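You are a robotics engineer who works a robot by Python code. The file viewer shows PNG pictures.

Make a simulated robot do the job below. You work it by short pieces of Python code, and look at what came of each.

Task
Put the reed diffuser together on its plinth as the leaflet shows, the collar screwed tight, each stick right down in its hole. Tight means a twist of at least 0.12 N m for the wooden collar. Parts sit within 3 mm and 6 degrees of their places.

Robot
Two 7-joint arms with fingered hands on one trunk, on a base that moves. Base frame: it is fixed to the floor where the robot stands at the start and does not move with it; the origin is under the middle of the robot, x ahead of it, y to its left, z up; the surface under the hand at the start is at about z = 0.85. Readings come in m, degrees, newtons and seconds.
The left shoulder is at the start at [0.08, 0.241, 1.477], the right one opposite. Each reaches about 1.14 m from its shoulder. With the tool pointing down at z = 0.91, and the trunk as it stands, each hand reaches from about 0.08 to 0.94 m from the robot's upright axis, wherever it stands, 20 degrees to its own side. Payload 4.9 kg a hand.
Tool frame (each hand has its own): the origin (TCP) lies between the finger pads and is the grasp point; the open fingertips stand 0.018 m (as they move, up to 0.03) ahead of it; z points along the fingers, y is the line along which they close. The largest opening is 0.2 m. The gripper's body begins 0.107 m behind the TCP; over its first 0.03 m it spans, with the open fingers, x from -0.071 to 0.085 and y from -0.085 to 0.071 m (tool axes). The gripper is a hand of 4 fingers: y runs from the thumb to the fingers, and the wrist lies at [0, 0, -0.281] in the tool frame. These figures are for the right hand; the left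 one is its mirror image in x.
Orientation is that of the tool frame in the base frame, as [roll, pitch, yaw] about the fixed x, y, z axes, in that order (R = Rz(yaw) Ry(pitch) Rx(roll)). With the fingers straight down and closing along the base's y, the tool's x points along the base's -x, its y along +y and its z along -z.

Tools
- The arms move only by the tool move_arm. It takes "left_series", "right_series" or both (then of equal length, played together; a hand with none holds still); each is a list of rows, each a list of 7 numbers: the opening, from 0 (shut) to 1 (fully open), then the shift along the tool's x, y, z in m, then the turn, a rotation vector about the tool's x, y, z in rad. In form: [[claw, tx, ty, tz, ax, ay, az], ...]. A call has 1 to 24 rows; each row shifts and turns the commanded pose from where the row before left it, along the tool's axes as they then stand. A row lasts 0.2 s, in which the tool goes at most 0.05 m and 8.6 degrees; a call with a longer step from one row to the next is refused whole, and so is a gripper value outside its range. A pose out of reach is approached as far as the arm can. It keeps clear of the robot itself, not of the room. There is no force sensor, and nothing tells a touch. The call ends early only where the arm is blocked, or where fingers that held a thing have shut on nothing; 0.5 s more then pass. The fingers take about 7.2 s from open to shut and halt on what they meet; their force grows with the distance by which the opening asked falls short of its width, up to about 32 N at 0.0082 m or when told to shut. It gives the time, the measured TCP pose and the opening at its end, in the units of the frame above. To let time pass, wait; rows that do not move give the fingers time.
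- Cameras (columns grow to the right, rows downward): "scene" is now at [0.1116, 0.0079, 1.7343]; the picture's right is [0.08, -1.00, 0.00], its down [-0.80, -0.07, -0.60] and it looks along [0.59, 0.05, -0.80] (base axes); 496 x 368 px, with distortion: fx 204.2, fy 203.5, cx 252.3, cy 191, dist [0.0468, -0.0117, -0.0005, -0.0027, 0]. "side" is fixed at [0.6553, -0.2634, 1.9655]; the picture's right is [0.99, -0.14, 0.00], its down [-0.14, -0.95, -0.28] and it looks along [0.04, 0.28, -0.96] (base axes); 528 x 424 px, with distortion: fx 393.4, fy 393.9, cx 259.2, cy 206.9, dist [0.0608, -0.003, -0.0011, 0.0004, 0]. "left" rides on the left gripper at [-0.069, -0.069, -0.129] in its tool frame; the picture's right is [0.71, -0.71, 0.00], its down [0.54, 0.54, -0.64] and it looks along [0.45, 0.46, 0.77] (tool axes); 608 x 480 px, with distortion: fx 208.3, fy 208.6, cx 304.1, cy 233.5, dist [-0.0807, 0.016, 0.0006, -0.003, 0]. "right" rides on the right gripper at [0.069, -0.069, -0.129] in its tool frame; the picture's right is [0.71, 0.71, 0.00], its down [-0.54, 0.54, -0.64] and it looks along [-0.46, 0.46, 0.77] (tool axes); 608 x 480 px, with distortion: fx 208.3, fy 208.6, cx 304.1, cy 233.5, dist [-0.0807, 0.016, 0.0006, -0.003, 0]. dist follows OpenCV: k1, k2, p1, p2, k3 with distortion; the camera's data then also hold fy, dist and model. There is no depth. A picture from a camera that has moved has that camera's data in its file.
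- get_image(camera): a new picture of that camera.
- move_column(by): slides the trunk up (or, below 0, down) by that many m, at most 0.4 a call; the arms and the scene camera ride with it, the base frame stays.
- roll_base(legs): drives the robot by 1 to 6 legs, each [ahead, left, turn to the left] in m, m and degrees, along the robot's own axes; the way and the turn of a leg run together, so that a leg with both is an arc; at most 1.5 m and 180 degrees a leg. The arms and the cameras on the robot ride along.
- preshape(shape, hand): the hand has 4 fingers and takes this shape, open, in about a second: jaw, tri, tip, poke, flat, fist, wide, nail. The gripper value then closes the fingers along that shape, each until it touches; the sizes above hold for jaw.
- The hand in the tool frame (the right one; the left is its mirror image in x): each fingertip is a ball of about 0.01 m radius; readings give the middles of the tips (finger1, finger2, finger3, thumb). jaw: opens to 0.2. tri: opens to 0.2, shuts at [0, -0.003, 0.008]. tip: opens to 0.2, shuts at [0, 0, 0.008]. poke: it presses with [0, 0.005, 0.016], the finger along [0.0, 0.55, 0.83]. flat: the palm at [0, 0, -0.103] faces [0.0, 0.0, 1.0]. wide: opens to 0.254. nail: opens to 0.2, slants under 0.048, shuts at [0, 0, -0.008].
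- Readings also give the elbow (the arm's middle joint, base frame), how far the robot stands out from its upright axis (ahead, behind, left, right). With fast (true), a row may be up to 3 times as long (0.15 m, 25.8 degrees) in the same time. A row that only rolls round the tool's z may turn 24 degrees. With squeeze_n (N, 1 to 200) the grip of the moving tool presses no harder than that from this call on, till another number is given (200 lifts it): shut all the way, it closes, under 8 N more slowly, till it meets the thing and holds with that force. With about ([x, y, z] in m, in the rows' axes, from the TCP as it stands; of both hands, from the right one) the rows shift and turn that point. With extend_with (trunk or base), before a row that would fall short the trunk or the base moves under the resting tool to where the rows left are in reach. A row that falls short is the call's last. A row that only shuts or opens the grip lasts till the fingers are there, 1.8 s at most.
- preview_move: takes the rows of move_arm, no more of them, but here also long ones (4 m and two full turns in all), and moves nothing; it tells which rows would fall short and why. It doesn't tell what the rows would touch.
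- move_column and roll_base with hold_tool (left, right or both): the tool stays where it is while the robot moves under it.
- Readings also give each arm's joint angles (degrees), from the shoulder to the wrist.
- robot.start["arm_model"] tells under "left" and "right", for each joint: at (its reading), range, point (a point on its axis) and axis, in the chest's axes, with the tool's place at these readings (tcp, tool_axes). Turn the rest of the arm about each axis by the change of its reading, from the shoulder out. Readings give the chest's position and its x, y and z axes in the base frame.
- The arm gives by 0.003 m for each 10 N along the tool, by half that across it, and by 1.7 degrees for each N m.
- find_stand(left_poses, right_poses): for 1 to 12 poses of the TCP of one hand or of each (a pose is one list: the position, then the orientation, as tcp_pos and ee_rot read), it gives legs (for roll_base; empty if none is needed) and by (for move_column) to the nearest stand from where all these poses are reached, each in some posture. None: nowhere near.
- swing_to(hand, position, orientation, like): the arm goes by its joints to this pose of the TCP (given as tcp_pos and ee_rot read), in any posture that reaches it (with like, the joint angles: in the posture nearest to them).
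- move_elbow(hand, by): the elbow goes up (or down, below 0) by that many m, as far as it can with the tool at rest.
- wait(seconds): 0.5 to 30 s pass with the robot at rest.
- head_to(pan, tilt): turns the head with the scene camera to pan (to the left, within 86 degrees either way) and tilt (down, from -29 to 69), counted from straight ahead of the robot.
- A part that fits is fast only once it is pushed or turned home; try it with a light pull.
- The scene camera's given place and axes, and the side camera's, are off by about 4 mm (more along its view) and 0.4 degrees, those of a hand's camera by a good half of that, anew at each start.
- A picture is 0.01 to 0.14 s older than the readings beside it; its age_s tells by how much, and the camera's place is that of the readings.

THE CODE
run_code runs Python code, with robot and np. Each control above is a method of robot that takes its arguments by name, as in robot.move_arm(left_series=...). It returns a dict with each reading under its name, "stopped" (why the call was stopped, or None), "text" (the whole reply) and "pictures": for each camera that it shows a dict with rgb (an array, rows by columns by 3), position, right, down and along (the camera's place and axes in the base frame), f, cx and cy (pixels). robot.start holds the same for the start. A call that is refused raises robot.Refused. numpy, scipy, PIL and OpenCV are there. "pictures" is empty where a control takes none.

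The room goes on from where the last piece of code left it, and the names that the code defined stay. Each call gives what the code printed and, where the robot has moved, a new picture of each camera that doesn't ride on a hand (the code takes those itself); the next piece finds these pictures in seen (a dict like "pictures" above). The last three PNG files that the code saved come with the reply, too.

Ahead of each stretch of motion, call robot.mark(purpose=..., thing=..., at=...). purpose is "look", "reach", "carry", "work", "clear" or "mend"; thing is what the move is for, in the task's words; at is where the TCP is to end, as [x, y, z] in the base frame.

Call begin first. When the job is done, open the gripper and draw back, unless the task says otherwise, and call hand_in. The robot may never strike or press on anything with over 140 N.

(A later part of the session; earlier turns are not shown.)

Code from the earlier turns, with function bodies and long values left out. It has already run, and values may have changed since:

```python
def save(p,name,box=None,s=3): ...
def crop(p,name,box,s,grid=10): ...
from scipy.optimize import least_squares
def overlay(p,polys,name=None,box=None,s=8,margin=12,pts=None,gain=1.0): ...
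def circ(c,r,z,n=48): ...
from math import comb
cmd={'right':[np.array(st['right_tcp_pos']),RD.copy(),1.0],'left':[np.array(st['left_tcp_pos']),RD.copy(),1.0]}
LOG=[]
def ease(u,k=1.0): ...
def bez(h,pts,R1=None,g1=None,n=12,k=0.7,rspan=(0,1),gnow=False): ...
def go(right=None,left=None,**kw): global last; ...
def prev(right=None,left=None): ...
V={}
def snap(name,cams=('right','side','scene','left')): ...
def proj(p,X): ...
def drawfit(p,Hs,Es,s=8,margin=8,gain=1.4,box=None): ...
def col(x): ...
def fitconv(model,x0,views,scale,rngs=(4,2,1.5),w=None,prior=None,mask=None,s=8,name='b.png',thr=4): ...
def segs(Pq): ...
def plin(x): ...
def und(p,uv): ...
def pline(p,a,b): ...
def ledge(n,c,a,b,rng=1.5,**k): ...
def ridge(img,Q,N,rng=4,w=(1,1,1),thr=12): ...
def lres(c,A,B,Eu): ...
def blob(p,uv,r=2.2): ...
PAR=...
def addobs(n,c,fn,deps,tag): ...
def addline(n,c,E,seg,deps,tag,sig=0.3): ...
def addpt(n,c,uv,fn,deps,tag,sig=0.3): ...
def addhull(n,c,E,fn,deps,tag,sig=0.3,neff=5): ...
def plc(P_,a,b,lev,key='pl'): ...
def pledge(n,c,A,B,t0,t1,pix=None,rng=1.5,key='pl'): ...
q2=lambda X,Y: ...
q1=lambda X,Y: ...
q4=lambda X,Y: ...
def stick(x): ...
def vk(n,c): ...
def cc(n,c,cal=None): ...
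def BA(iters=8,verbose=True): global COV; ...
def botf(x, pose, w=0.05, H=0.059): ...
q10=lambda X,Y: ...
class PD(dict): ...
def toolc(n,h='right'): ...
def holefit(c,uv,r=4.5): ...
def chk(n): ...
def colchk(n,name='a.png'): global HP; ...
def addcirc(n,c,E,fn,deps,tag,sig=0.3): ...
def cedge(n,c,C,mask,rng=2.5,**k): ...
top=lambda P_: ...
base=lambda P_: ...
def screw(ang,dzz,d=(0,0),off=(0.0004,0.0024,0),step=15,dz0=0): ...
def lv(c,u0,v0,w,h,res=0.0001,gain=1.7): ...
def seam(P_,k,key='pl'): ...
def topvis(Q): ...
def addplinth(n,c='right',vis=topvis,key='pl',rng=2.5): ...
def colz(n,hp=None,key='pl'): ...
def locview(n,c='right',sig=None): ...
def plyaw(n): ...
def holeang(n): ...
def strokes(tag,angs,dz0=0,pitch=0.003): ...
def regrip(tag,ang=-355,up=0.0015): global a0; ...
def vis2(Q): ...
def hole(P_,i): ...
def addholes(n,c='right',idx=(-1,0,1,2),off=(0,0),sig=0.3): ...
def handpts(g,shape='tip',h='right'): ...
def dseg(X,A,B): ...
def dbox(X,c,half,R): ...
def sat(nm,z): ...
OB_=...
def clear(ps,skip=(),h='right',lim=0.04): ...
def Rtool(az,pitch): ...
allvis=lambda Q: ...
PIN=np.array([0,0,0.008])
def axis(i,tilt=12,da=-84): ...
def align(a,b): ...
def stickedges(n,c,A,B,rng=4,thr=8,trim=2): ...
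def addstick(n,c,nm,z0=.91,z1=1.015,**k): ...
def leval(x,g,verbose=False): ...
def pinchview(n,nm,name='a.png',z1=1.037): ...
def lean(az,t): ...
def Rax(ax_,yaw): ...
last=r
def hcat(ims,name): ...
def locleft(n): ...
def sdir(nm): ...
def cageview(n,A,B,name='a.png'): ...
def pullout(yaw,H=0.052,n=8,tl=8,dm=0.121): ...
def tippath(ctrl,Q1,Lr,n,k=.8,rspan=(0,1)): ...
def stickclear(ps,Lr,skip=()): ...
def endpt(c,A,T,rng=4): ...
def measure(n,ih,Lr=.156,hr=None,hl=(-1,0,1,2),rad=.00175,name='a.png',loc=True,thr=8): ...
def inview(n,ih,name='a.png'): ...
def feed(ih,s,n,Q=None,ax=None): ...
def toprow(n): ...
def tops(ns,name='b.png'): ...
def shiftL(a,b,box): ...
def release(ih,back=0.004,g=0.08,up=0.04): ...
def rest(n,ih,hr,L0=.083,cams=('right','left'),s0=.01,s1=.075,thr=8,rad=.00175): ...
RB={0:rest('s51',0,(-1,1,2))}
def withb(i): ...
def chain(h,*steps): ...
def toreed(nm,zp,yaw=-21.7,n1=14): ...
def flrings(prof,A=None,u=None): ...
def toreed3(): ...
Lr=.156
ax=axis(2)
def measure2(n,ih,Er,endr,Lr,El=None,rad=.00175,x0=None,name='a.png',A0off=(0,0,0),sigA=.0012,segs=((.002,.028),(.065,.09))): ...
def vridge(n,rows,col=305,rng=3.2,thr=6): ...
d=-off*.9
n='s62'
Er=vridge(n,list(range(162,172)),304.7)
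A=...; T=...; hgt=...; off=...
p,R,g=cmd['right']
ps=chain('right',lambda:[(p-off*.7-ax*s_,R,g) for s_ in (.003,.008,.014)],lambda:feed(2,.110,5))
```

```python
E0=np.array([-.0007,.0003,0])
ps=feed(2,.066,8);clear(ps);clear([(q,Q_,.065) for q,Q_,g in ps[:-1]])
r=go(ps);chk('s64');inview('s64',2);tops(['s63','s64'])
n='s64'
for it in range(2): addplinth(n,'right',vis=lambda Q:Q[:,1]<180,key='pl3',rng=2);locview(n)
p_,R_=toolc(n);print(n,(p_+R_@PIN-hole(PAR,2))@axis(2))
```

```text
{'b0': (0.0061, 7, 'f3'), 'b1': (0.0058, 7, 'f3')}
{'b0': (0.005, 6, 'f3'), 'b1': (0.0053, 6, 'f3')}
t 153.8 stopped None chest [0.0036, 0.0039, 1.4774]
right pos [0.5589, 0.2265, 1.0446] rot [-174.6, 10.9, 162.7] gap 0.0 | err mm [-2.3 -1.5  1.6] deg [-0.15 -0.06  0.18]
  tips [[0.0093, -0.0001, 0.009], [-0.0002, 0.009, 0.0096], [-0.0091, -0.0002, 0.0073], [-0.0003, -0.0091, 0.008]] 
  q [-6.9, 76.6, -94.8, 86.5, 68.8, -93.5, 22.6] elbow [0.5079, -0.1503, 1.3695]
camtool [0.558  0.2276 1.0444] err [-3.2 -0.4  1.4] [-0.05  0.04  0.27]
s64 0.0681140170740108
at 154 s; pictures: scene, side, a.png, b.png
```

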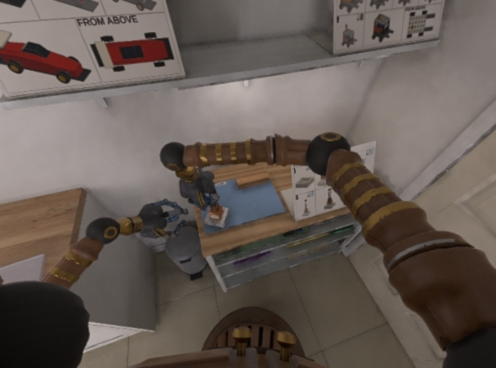

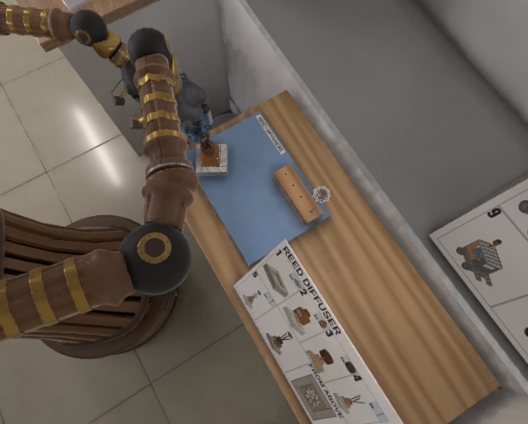

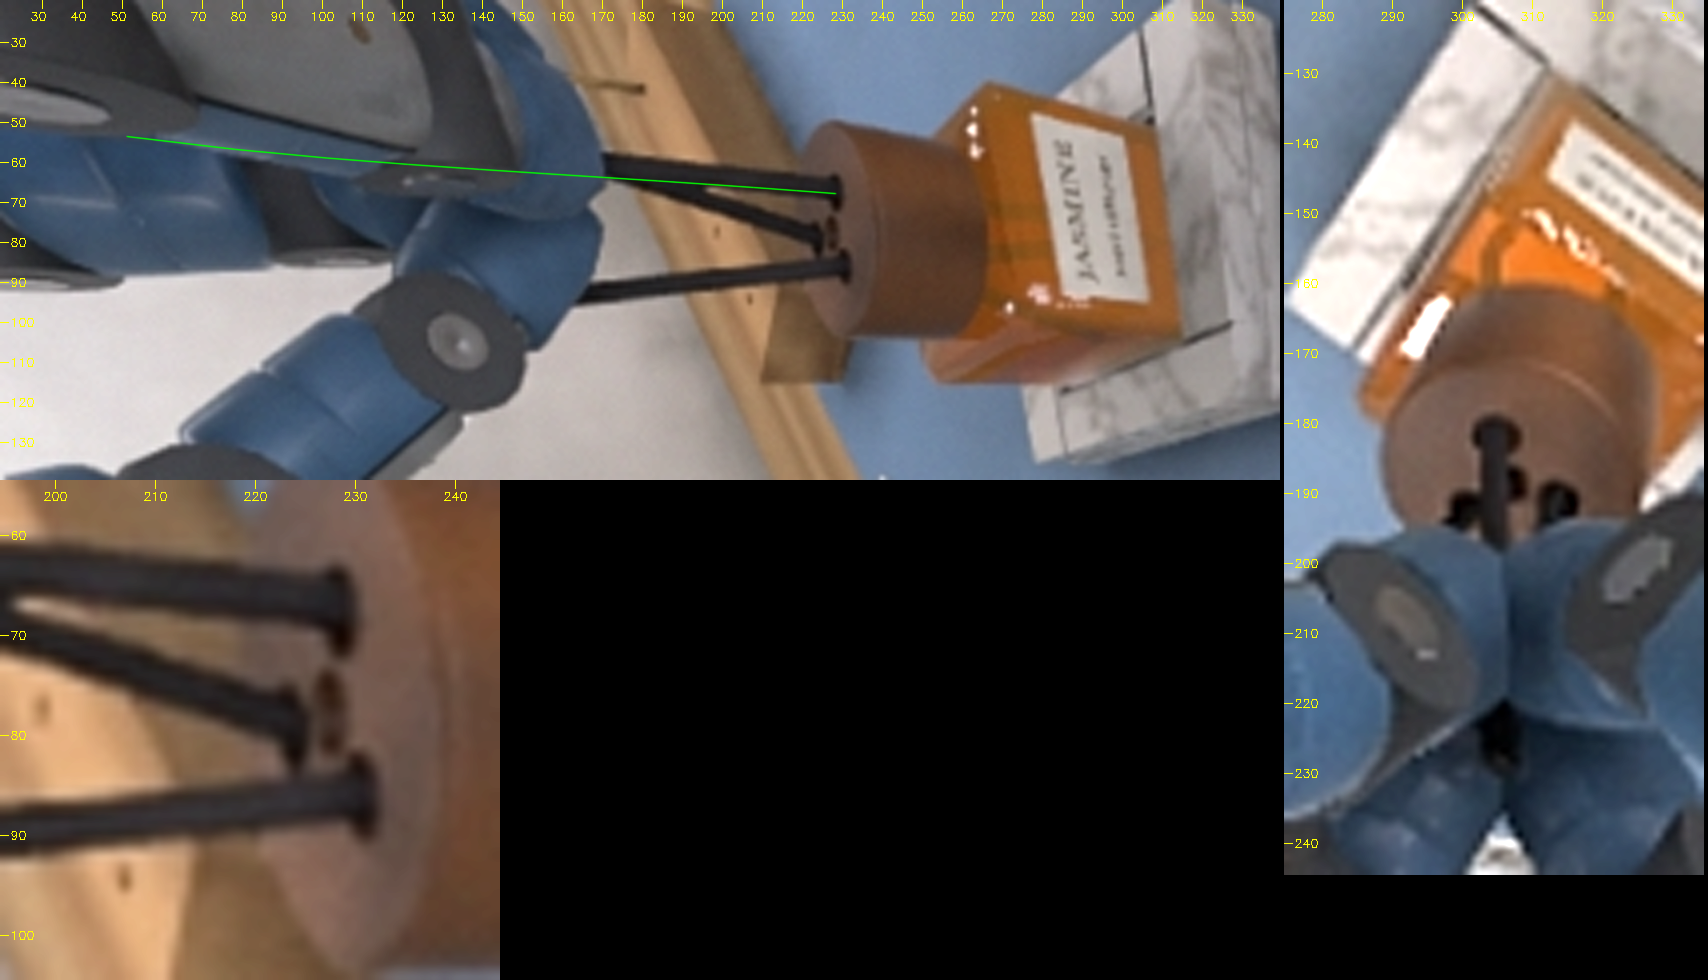

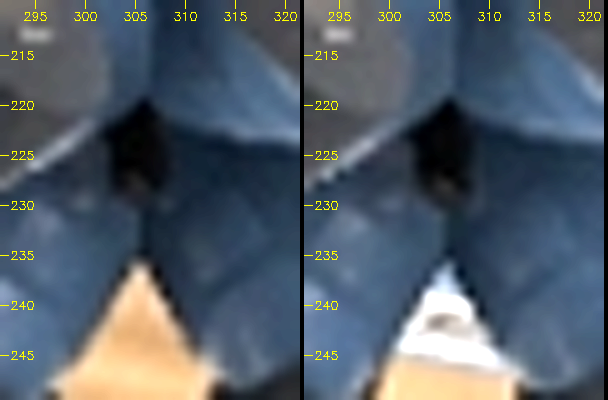

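```python
ax=axis(2);p,R,g0=cmd['right'];q=p+ax*.001+[.0013,.001,0]
robot.mark(purpose='clear',thing='reed stick',at=list(map(float,q+ax*.045)))
r=go([(q,R,g0),(q,R,.065)]+[(q+ax*.045*u_,R,.065) for u_ in (.15,.4,.7,1)]);chk('s65');inview('s65',2)
RB[2]=rest('s65',2,(),s0=.05,s1=.08)
OB_['b2']=lambda X:dseg(X,*RB[2])-.002
```

```text
t 156.3 stopped None chest [0.0043, 0.0033, 1.4749]
right pos [0.5546, 0.2344, 1.0899] rot [-174.6, 10.7, 162.7] gap 0.0126 | err mm [-1.  -1.2  1.9] deg [-0.09  0.13  0.18]
  tips [[0.0158, -0.0001, 0.0081], [-0.0003, 0.0173, 0.0081], [-0.0159, -0.0002, 0.009], [0.0005, -0.016, 0.0081]] 
  q [-7.6, 79.7, -92.4, 87.8, 71.9, -96.3, 23.4] elbow [0.5118, -0.1413, 1.3925]
camtool [0.5541 0.2353 1.0889] err [-1.6 -0.3  0.9] [-0.07  0.22  0.15]
s65 hole 2 out 0.0829 top [0.5577 0.2284 1.052 ] tilt 11.0 az rel hole -62.9 off [0.6 4.7 0. ] [11, 41]
at 156 s; pictures: scene, side, a.png
```

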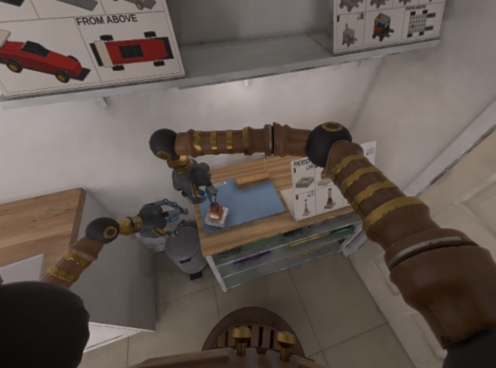

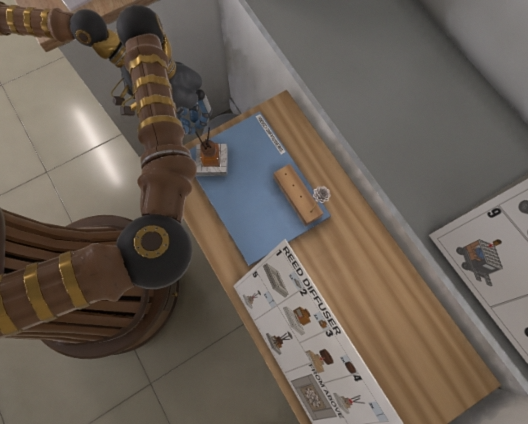

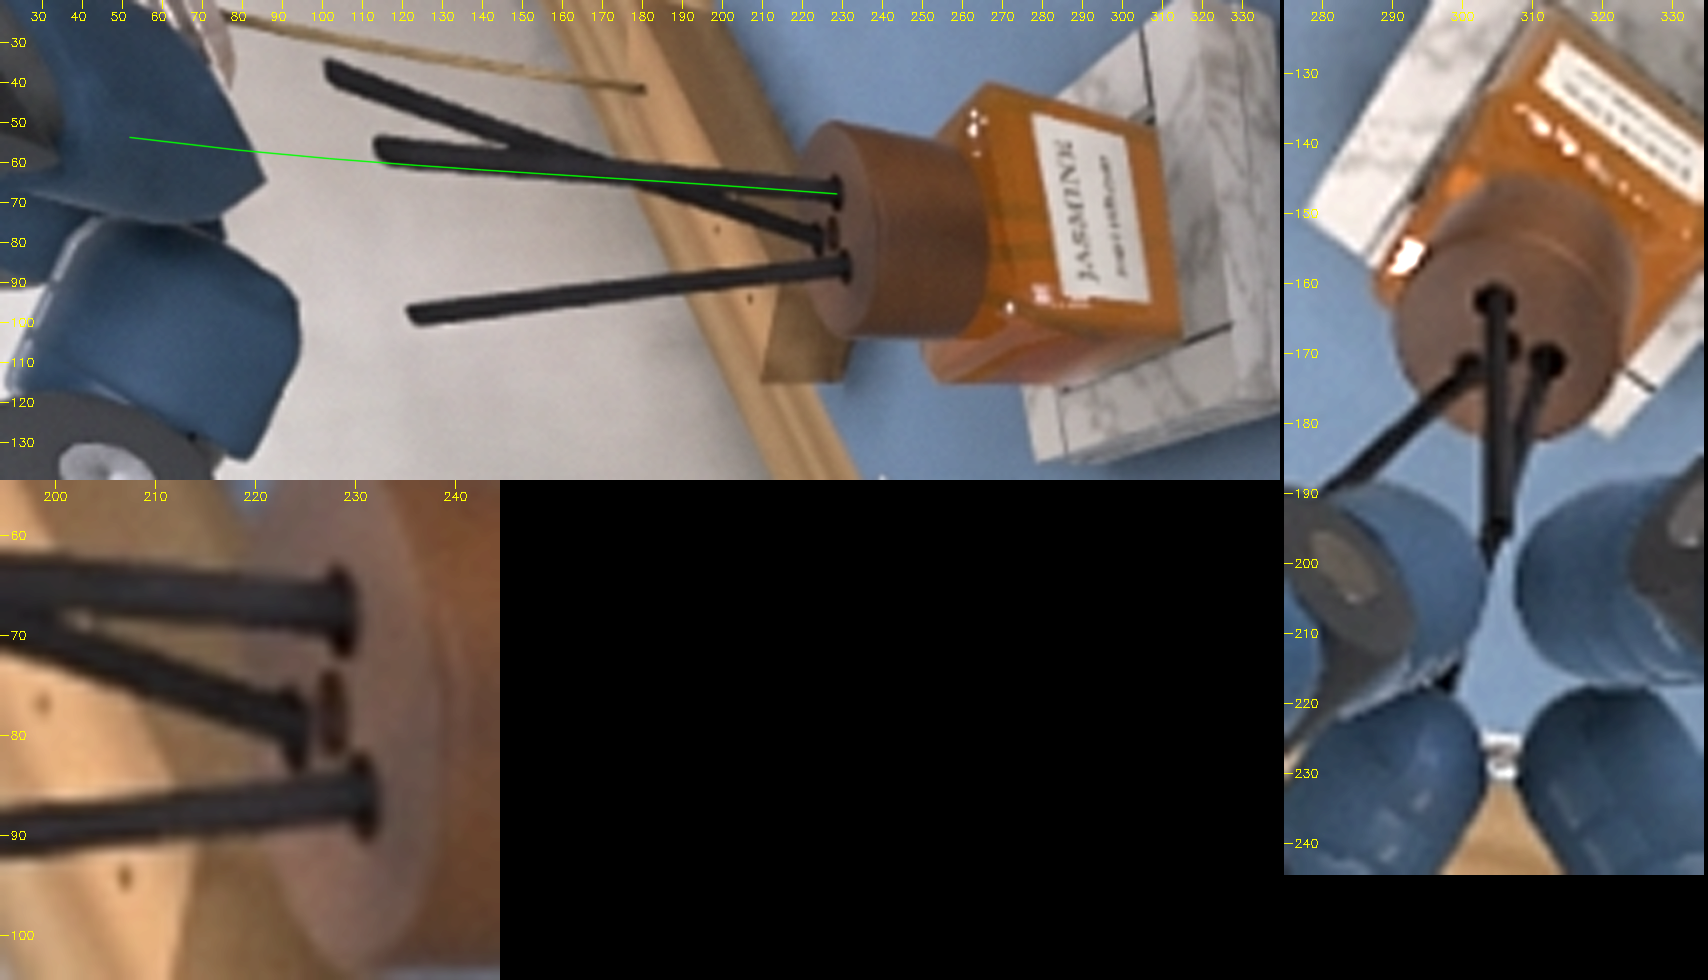

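```python
v=snap('s66')
print(v.keys())
from PIL import Image
ims=[v[c]['rgb'] for c in ('scene','side','left','right')]
W=Image.new('RGB',(1216,960))
for i,im in enumerate(ims): W.paste(Image.fromarray(im),((i%2)*608,(i//2)*480))
W.save('a.png')
```

```text
dict_keys(['right', 'side', 'scene', 'left', 'rd', 'cmd'])
at 156 s; pictures: a.png
```

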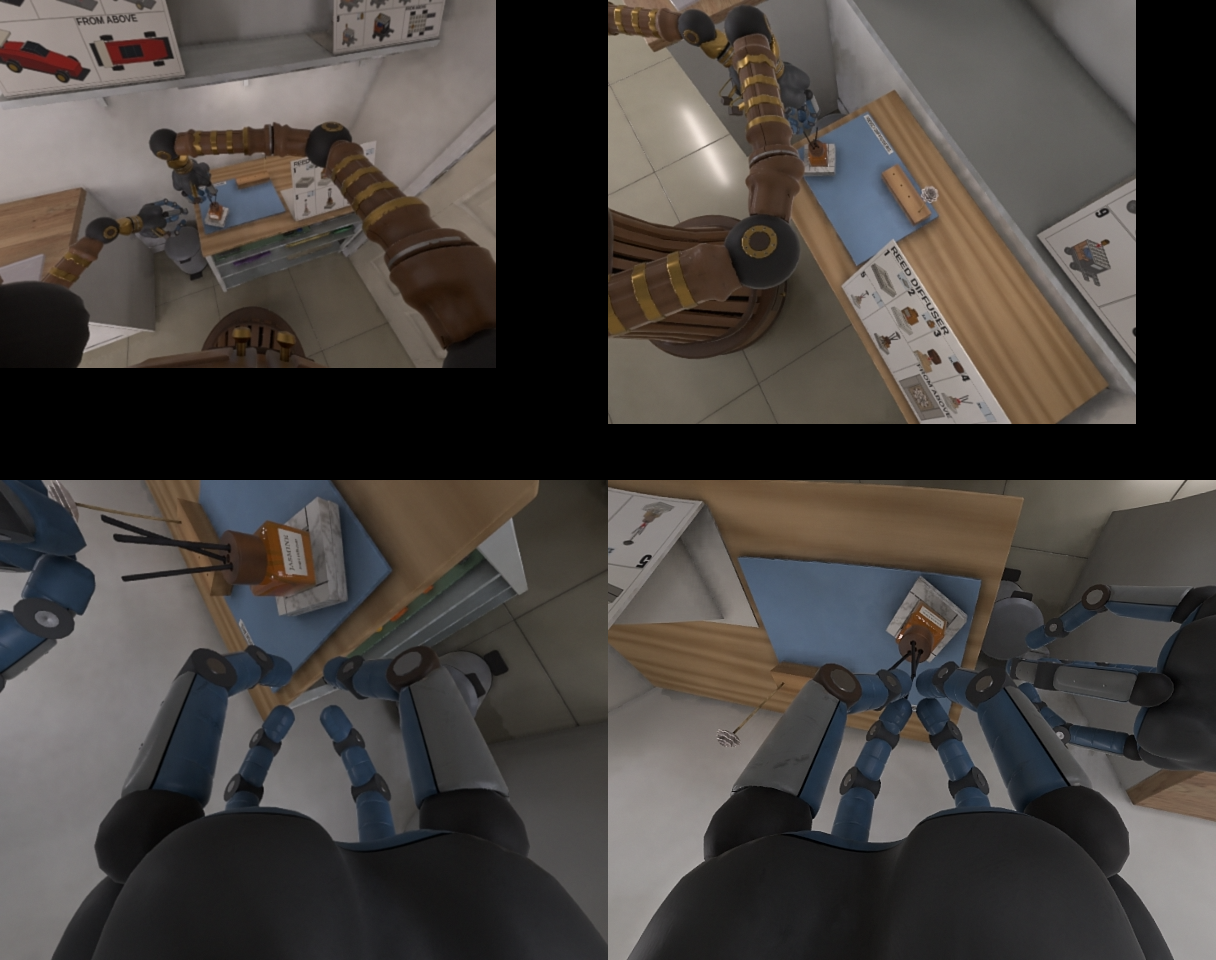

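```python
for k in ('b0','b1','b2','fl','flhead'):
    print(k,OB_[k](np.array([[0.5813,0.2035,1.052],[0.5941,0.2357,1.052],[0.5577,0.2284,1.052],list(sat('fl',1.0)),list(sat('fl',1.056)),list(sat('fl',1.09)),list(sat('fl',1.056)+[.03,0,0])])).round(4))
print({k:(np.round(v,3) if not isinstance(v,(str,dict,type(None))) else v) for k,v in last.items() if k not in('pictures','text')})
prof=[(.021,1.056),(.013,1.067)]
a=overlay(cc('s66','side'),flrings(prof)+[np.array([sat('fl',z) for z in np.linspace(.903,1.04,5)])],s=10)
b=overlay(cc('s66','right'),flrings(prof)+[np.array([sat('fl',z) for z in np.linspace(.903,1.04,5)])],s=7)
c=overlay(cc('s66','left'),flrings(prof)+[np.array([sat('fl',z) for z in np.linspace(.903,1.04,5)])],s=5)
hcat([a,b,c],'a.png')
print([ (hole(PAR,i)-hole(PAR,-1)).round(4) for i in range(3)],[axis(i) for i in range(3)])
for i in range(3):
    d=hole(PAR,i)-hole(PAR,-1);s=np.linspace(-.087,.083,171);X=d+np.outer(s,axis(i));r=np.hypot(X[:,0],X[:,1]);print(i,r.min(),s[r.argmin()],r[0],r[-1])
```

```text
b0 [-0.0018  0.032   0.0321  0.3239  0.3225  0.3257  0.3473]
b1 [ 0.0324 -0.0018  0.0343  0.3348  0.3325  0.3355  0.3556]
b2 [ 0.0318  0.0347 -0.0019  0.3406  0.3508  0.358   0.3747]
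fl [ 0.3223  0.3323  0.356  -0.002   0.017   0.051   0.0341]
flhead [0.3031 0.3131 0.3368 0.049  0.     0.019  0.0083]
{'stopped': None, 't': np.float64(156.3), 'left_tcp_pos': array([0.517, 0.357, 0.972]), 'left_ee_rot': array([147.7,  37.7,  99.1]), 'left_finger_gap': np.float64(0.04), 'left_shape': 'jaw', 'left_fingertips': array([[-0.03 ,  0.   ,  0.007],
       [ 0.   ,  0.029,  0.008],
       [ 0.029,  0.   ,  0.008],
       [ 0.   , -0.03 ,  0.007]]), 'left_joint angles': array([-59.1, -52.6,  58.8, 125.3,  63.3, -46.4,  26.8]), 'left_elbow': array([-0.063,  0.554,  1.184]), 'right_tcp_pos': array([0.555, 0.234, 1.09 ]), 'right_ee_rot': array([-174.6,   10.7,  162.7]), 'right_finger_gap': np.float64(0.013), 'right_shape': 'jaw', 'right_fingertips': array([[ 0.016, -0.   ,  0.008],
       [-0.   ,  0.017,  0.008],
       [-0.016, -0.   ,  0.009],
       [ 0.   , -0.016,  0.008]]), 'right_joint angles': array([ -7.6,  79.7, -92.4,  87.8,  71.9, -96.3,  23.4]), 'right_elbow': array([ 0.512, -0.141,  1.392]), "right joints allow a turn about the tool's z of": array([ 160., -190.]), 'trunk travel left (down, up)': array([-0.494,  0.346]), 'robot x, y, heading': array([-0.   ,  0.002, -0.2  ]), 'stands out': array([0.617, 0.3  , 0.643, 0.325]), 'chest position': array([0.004, 0.003, 1.475]), 'chest axes': array([[ 1.   ,  0.   , -0.003],
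       [ 0.   ,  1.   , -0.003],
       [ 0.003,  0.003,  1.   ]]), 'head pan, tilt': array([ 4.8, 53.1])}
[array([ 0.0077, -0.0027,  0.    ]), array([-0.0014,  0.008 ,  0.    ]), array([-0.0062, -0.0053,  0.    ])] [array([-0.0494, -0.202 ,  0.9781]), array([0.1996, 0.0582, 0.9781]), array([-0.1502,  0.1438,  0.9781])]
0 0.008089544918243043 -0.0040000000000000036 0.019041837712583384 0.019831810520142375
1 0.008089544918243057 -0.0040000000000000036 0.01904183771258339 0.01983181052014238
2 0.008089544918243067 -0.0040000000000000036 0.019041837712583432 0.019831810520142344
at 156 s; pictures: a.png
```

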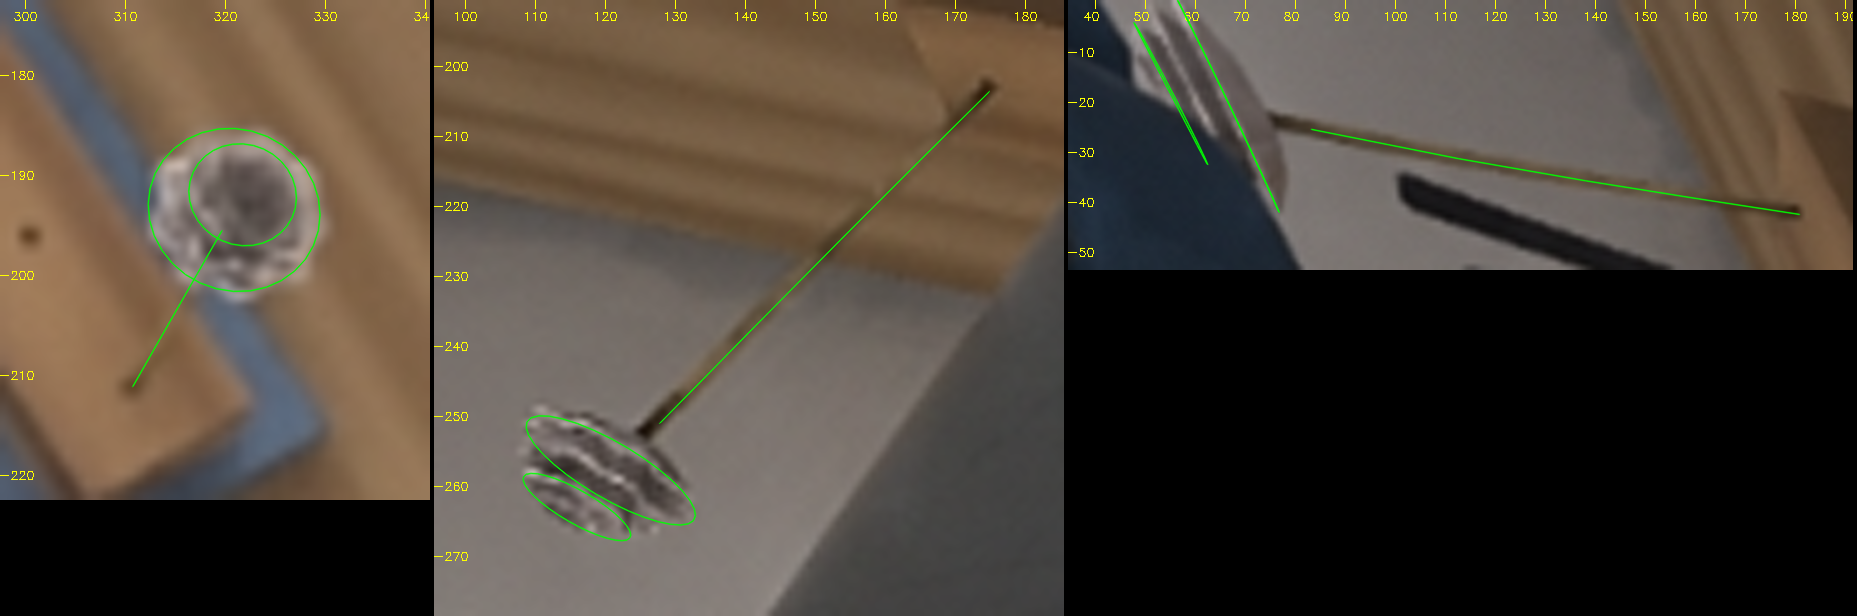

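```python
from scipy.interpolate import CubicSpline,PchipInterpolator
ZP=1.007;YF=-25
def flpath(n=24,g1=.32,tl=16,zo=1.093,yaw=YF):
    p0,R0,g0=cmd['right'];u=sdir('fl');G=sat('fl',ZP)-E0
    top=sat('fl',1.10)-E0
    C=np.array([p0+R0@PIN,p0+R0@PIN+[.01,-.01,.03],[.76,.07,1.105],top+[.003,-.001,0.0],top+[0.0,0,0.0],sat('fl',1.075)-E0,G]);m=len(C)-1
    out=[]
    for i in range(1,n+1):
        s=ease(i/n,.6);q=sum(comb(m,j)*s**j*(1-s)**(m-j)*C[j] for j in range(m+1))
        a0=-R0[:,2];a1=lean(185,tl)
        a=PchipInterpolator([0,.4,.62,.95,1],np.array([a0,a1,a1,u,u]))(s);a/=np.linalg.norm(a)
        Q=Rax(a,-18+(yaw+18)*min(1,s/.6));out.append((q-Q@PIN,Q,g1))
    return out
ps=flpath()
for i,(q,Q,g) in enumerate(ps):
    gg=min(g,.065+.028*(i+1))
    print(i,np.round(q+Q@PIN,3),'%.1f'%np.degrees(np.arccos(-Q[2,2])),end=' ');clear([(q,Q,gg)],skip=('fl',))
prev(ps)
sv=cmd['right'];cmd['right']=[ps[-1][0],ps[-1][1],.015]
clear([tuple(cmd['right'])],skip=('fl',))
po=pullout(YF,H=.052,dm=ZP-.903);clear(po,skip=('fl','flhead'),lim=.08)
cmd['right']=sv
```

```text
0 [0.559 0.232 1.084] 11.9 {'b0': (0.03, 0, 'f3'), 'b1': (0.0278, 0, 'f3'), 'b2': (0.0213, 0, 'f1')}
1 [0.565 0.228 1.087] 12.0 {'b0': (0.0312, 0, 'f3'), 'b1': (0.0304, 0, 'f2'), 'b2': (0.0217, 0, 'f1')}
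2 [0.575 0.219 1.091] 12.1 {'b0': (0.0307, 0, 'th'), 'b1': (0.0283, 0, 'f2'), 'b2': (0.0219, 0, 'f1')}
3 [0.59  0.207 1.095] 12.5 {'b0': (0.0297, 0, 'f1'), 'b1': (0.0306, 0, 'f2'), 'b2': (0.0267, 0, 'f1')}
4 [0.611 0.191 1.097] 13.1 {'b0': (0.0264, 0, 'f1')}
5 [0.636 0.171 1.1  ] 13.8 {'b0': (0.0389, 0, 'f1')}
6 [0.664 0.149 1.101] 14.6 {}
7 [0.694 0.127 1.102] 15.3 {}
8 [0.724 0.105 1.102] 15.8 {}
9 [0.751 0.084 1.101] 16.0 {'shelf': (0.0379, 0, 'body')}
10 [0.776 0.066 1.1  ] 16.0 {'shelf': (0.0322, 0, 'body'), 'flhead': (0.0362, 0, 'f3')}
11 [0.797 0.05  1.098] 16.0 {'shelf': (0.0282, 0, 'body'), 'flhead': (0.0267, 0, 'f3')}
12 [0.814 0.039 1.095] 16.0 {'shelf': (0.0262, 0, 'body'), 'flhead': (0.0237, 0, 'f3')}
13 [0.826 0.03  1.091] 16.0 {'shelf': (0.0261, 0, 'body'), 'flhead': (0.0156, 0, 'th')}
14 [0.835 0.023 1.086] 15.3 {'shelf': (0.0257, 0, 'body'), 'flhead': (0.0109, 0, 'th')}
15 [0.84  0.019 1.08 ] 12.6 {'shelf': (0.0213, 0, 'body'), 'flhead': (0.009, 0, 'th')}
16 [0.843 0.017 1.073] 8.9 {'shelf': (0.0162, 0, 'body'), 'flhead': (0.0086, 0, 'f3')}
17 [0.845 0.016 1.065] 5.1 {'shelf': (0.0133, 0, 'body'), 'flhead': (0.0091, 0, 'f3')}
18 [0.845 0.015 1.055] 1.8 {'shelf': (0.0138, 0, 'body'), 'flhead': (0.01, 0, 'th')}
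19 [0.845 0.015 1.045] 0.6 {'shelf': (0.0179, 0, 'body'), 'flhead': (0.0102, 0, 'f2')}
20 [0.845 0.014 1.034] 2.0 {'shelf': (0.0249, 0, 'body'), 'flhead': (0.0137, 0, 'f1')}
21 [0.845 0.014 1.024] 2.3 {'shelf': (0.0336, 0, 'body'), 'flhead': (0.0178, 0, 'f1')}
22 [0.844 0.014 1.015] 2.3 {'flhead': (0.0216, 0, 'f1')}
23 [0.844 0.014 1.007] 2.3 {'flhead': (0.0249, 0, 'f1')}
every row is in reach
right fingertips at the last pose, as now bent (base frame): [[0.828, 0.021, 1.008], [0.85, 0.029, 1.007], [0.857, 0.007, 1.006], [0.836, -0.001, 1.008]]
{'flhead': (0.004, 0, 'f1')}
{'shelf': (0.0293, 4, 'body'), 'leaf': (0.0542, 7, 'th')}
at 156 s; pictures: scene, side
```

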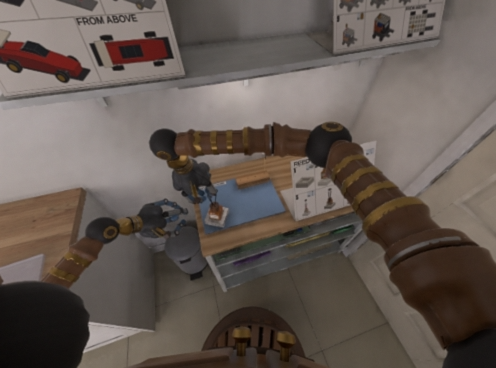

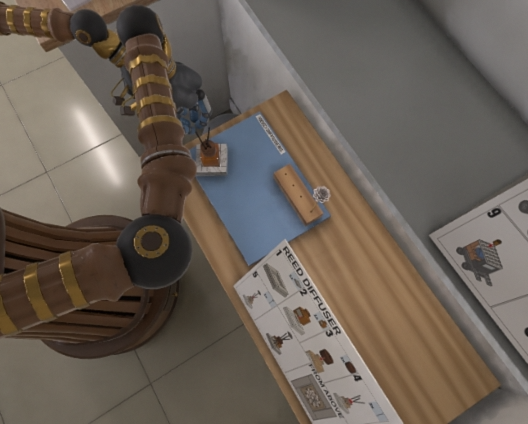

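```python
def flpath(n=24,g1=.32,tl=17,yaw=YF):
    p0,R0,g0=cmd['right'];u=sdir('fl');G=sat('fl',ZP)-E0
    top=sat('fl',1.095)-E0
    C=np.array([p0+R0@PIN,p0+R0@PIN+[.01,-.01,.03],[.76,.07,1.105],top+[.005,-.002,0.0],top+[0.0,0,0.0],sat('fl',1.07)-E0,G]);m=len(C)-1
    out=[]
    for i in range(1,n+1):
        s=ease(i/n,.6);q=sum(comb(m,j)*s**j*(1-s)**(m-j)*C[j] for j in range(m+1))
        a0=-R0[:,2];a1=lean(185,tl)
        a=PchipInterpolator([0,.4,.68,1,1.1],np.array([a0,a1,a1,u,u]))(s);a/=np.linalg.norm(a)
        Q=Rax(a,-18+(yaw+18)*min(1,s/.6));out.append((q-Q@PIN,Q,g1))
    return out
ps=flpath()
for i,(q,Q,g) in enumerate(ps):
    gg=min(g,.065+.028*(i+1))
    if i>9: print(i,np.round(q+Q@PIN,3),'%.1f'%np.degrees(np.arccos(-Q[2,2])),end=' ');clear([(q,Q,gg)],skip=('fl',))
for r in LOG[-40:]:
    if r['right_tcp_pos'][0]>.74: print(r['t'],np.round(r['right_tcp_pos'],3),np.round(r['right_elbow'],3))
for el in ([.45,-.33,1.39],[.45,-.33,1.45]):
    d=[]
    for q,Q,g in ps:
        w=q+Q@[0,0,-.281];X=w+np.linspace(0,1,20)[:,None]*(np.array(el)-w);d.append(OB_['shelf'](X).min()-.042)
    print(np.round(min(d),4))
```

```text
10 [0.777 0.065 1.097] 17.0 {'shelf': (0.0378, 0, 'body'), 'flhead': (0.0342, 0, 'f3')}
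11 [0.798 0.05  1.095] 17.0 {'shelf': (0.0343, 0, 'body'), 'flhead': (0.0241, 0, 'f3')}
12 [0.814 0.038 1.092] 17.0 {'shelf': (0.0326, 0, 'body'), 'flhead': (0.0207, 0, 'f3')}
13 [0.826 0.029 1.087] 17.0 {'shelf': (0.0328, 0, 'body'), 'flhead': (0.0132, 0, 'th')}
14 [0.835 0.023 1.082] 17.0 {'shelf': (0.0349, 0, 'body'), 'flhead': (0.0091, 0, 'th')}
15 [0.84  0.019 1.076] 16.5 {'shelf': (0.0372, 0, 'body'), 'flhead': (0.0082, 0, 'th')}
16 [0.843 0.017 1.069] 14.0 {'shelf': (0.0348, 0, 'body'), 'flhead': (0.0079, 0, 'f3')}
17 [0.845 0.015 1.061] 10.4 {'shelf': (0.0308, 0, 'body'), 'flhead': (0.0088, 0, 'f3')}
18 [0.845 0.015 1.052] 6.5 {'shelf': (0.0282, 0, 'body'), 'flhead': (0.0098, 0, 'f3')}
19 [0.845 0.015 1.042] 3.1 {'shelf': (0.0284, 0, 'body'), 'flhead': (0.0104, 0, 'f2')}
20 [0.845 0.014 1.032] 0.4 {'shelf': (0.0315, 0, 'body'), 'flhead': (0.0144, 0, 'f2')}
21 [0.845 0.014 1.023] 1.2 {'shelf': (0.0367, 0, 'body'), 'flhead': (0.0186, 0, 'f2')}
22 [0.844 0.014 1.014] 2.1 {'flhead': (0.022, 0, 'f1')}
23 [0.844 0.014 1.007] 2.3 {'flhead': (0.0249, 0, 'f1')}
85.7 [0.75  0.14  1.042] [ 0.45  -0.235  1.226]
91.2 [0.75  0.14  1.042] [ 0.45  -0.235  1.226]
92.7 [0.784 0.136 1.031] [ 0.454 -0.232  1.228]
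94.8 [0.787 0.137 1.03 ] [ 0.454 -0.232  1.228]
95.7 [0.787 0.137 1.03 ] [ 0.454 -0.232  1.228]
97.5 [0.762 0.132 1.1  ] [ 0.467 -0.254  1.244]
103.5 [0.778 0.138 1.067] [ 0.482 -0.184  1.288]
105.0 [0.78  0.138 1.032] [ 0.485 -0.164  1.292]
106.1 [0.78  0.138 1.032] [ 0.485 -0.164  1.292]
108.1 [0.762 0.133 1.085] [ 0.48  -0.208  1.276]
123.9 [0.802 0.102 1.022] [ 0.505 -0.192  1.335]
125.0 [0.802 0.101 1.022] [ 0.505 -0.192  1.335]
142.2 [0.819 0.066 1.033] [ 0.505 -0.21   1.343]
143.3 [0.819 0.065 1.033] [ 0.507 -0.21   1.337]
0.0282
0.0282
at 156 s; pictures: none, as the robot has not moved
```

```python
ps=flpath(g1=.33)
robot.mark(purpose='reach',thing='flower stick',at=[float(x) for x in ps[-1][0]])
go(right=ps,squeeze_n=8)
chk('s67');cageview('s67',sat('fl',.903),sat('fl',1.045));save(V['s67']['right'],'b.png',s=2)
```

```text
t 161.6 stopped None chest [0.0062, 0.0029, 1.4768]
right pos [0.8441, 0.0156, 1.0149] rot [-178.9, -2.0, 155.3] gap 0.0656 | err mm [-0.3  1.3 -0.1] deg [0.15 0.03 0.32]
  tips [[0.0432, 0.0004, 0.0082], [0.0, 0.0424, 0.0074], [-0.0424, 0.0006, 0.0088], [0.0002, -0.0435, 0.0083]] 
  q [3.2, 76.1, -88.4, 43.7, 80.5, -82.6, -24.3] elbow [0.5192, -0.2232, 1.3701]
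camtool [0.8436 0.0151 1.0154] err [-0.8  0.8  0.4] [0.22 0.04 0.17]
at 162 s; pictures: scene, side, a.png, b.png
```

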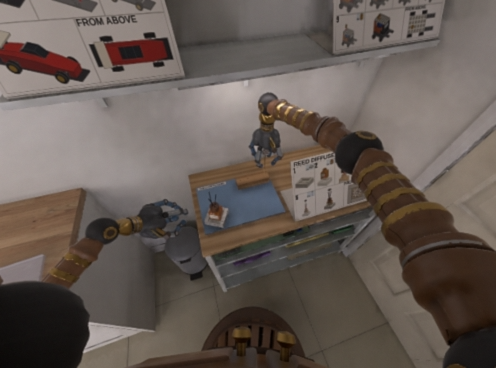

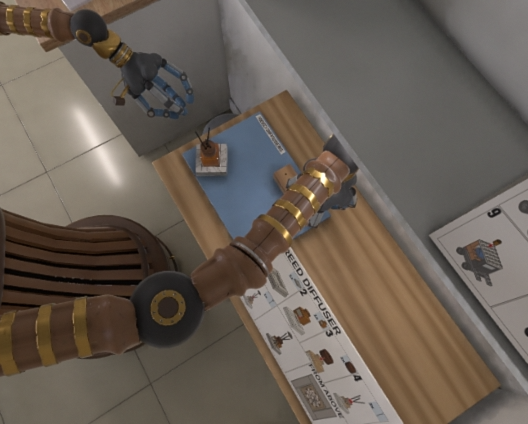

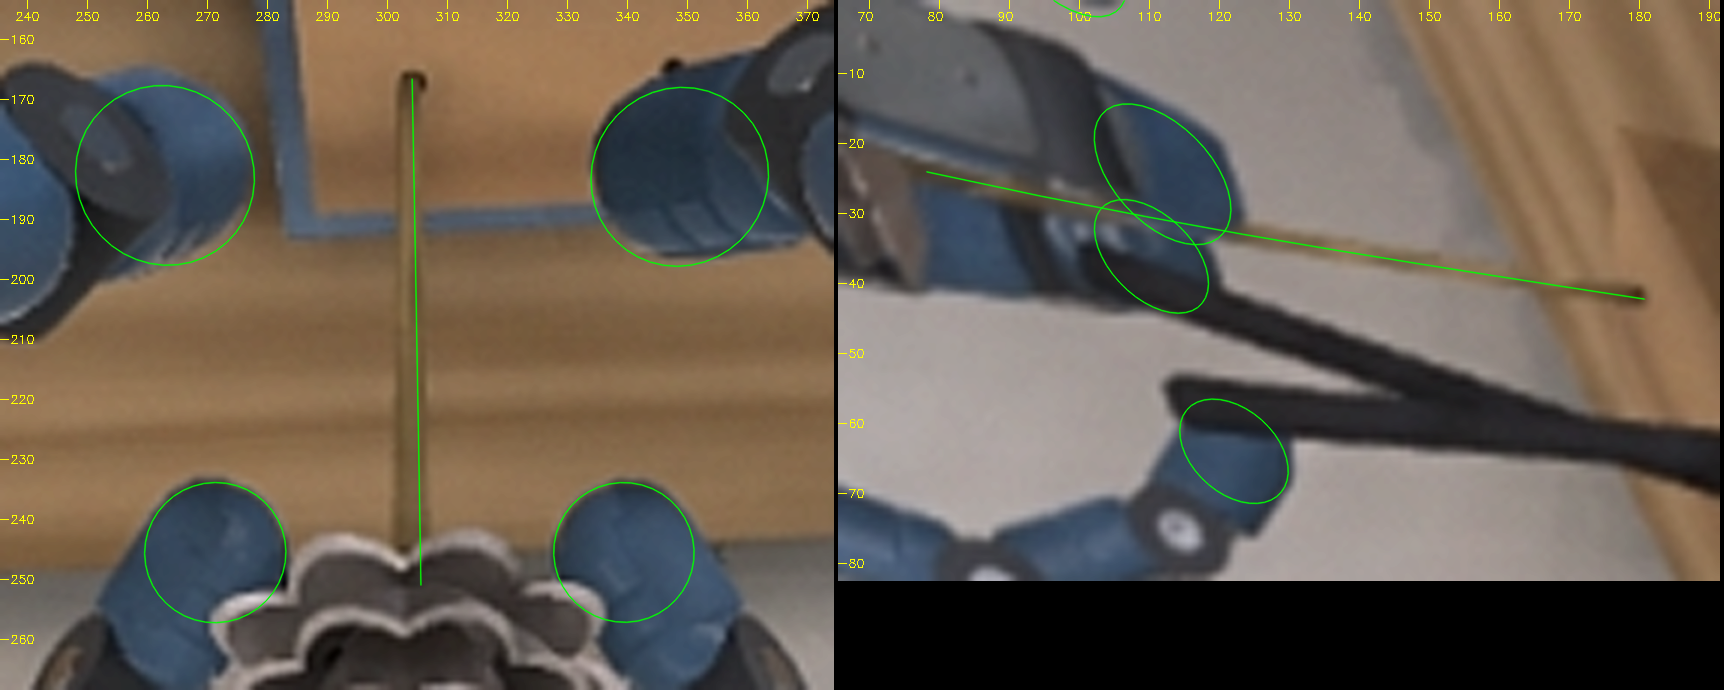

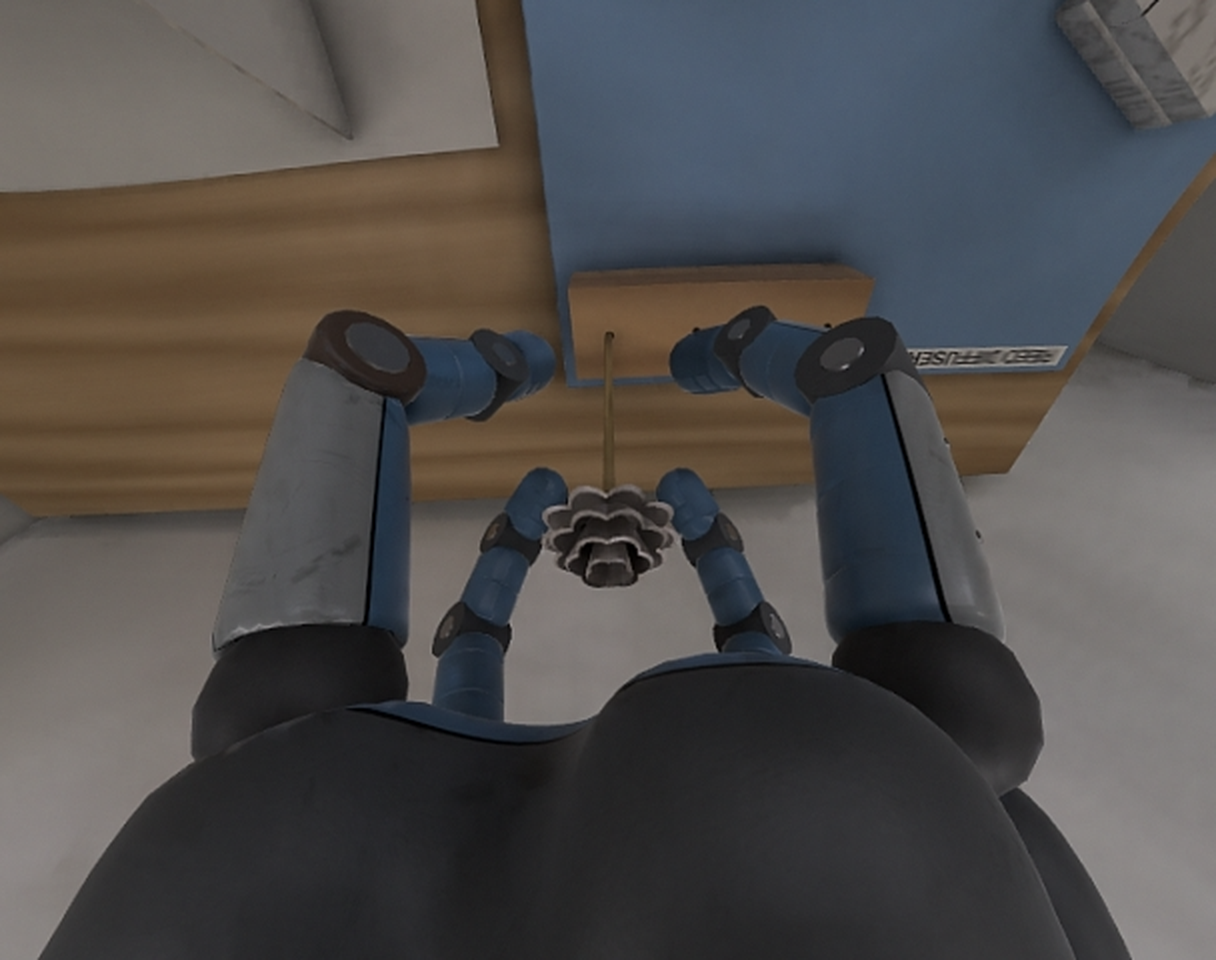

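```python
p,R,g=cmd['right'];d=R@np.array([-.0007,-.0007,0])
ps=[(p+d*(i+1)/4,R,.2) for i in range(4)]+[(p+d,R,.005)]
go(right=ps,squeeze_n=8)
chk('s68');cageview('s68',sat('fl',.903),sat('fl',1.045));save(V['s68']['right'],'b.png',box=(200,130,410,340),s=5)
```

```text
t 165.1 stopped None chest [0.006, 0.0028, 1.4768]
right pos [0.8427, 0.0135, 1.0159] rot [-178.9, -1.9, 155.2] gap 0.0001 | err mm [-2.   0.1  0.9] deg [ 0.11 -0.06  0.22]
  tips [[0.0108, 0.0002, 0.01], [0.0004, 0.0129, 0.0083], [-0.0085, -0.0003, 0.0087], [0.0001, -0.0087, 0.0101]] 
  q [3.3, 76.1, -88.3, 43.6, 80.4, -82.6, -24.4] elbow [0.5192, -0.2232, 1.3701]
camtool [0.8447 0.0143 1.0149] err [-0.   0.9 -0.1] [0.17 0.04 0.28]
at 165 s; pictures: scene, side, a.png, b.png
```

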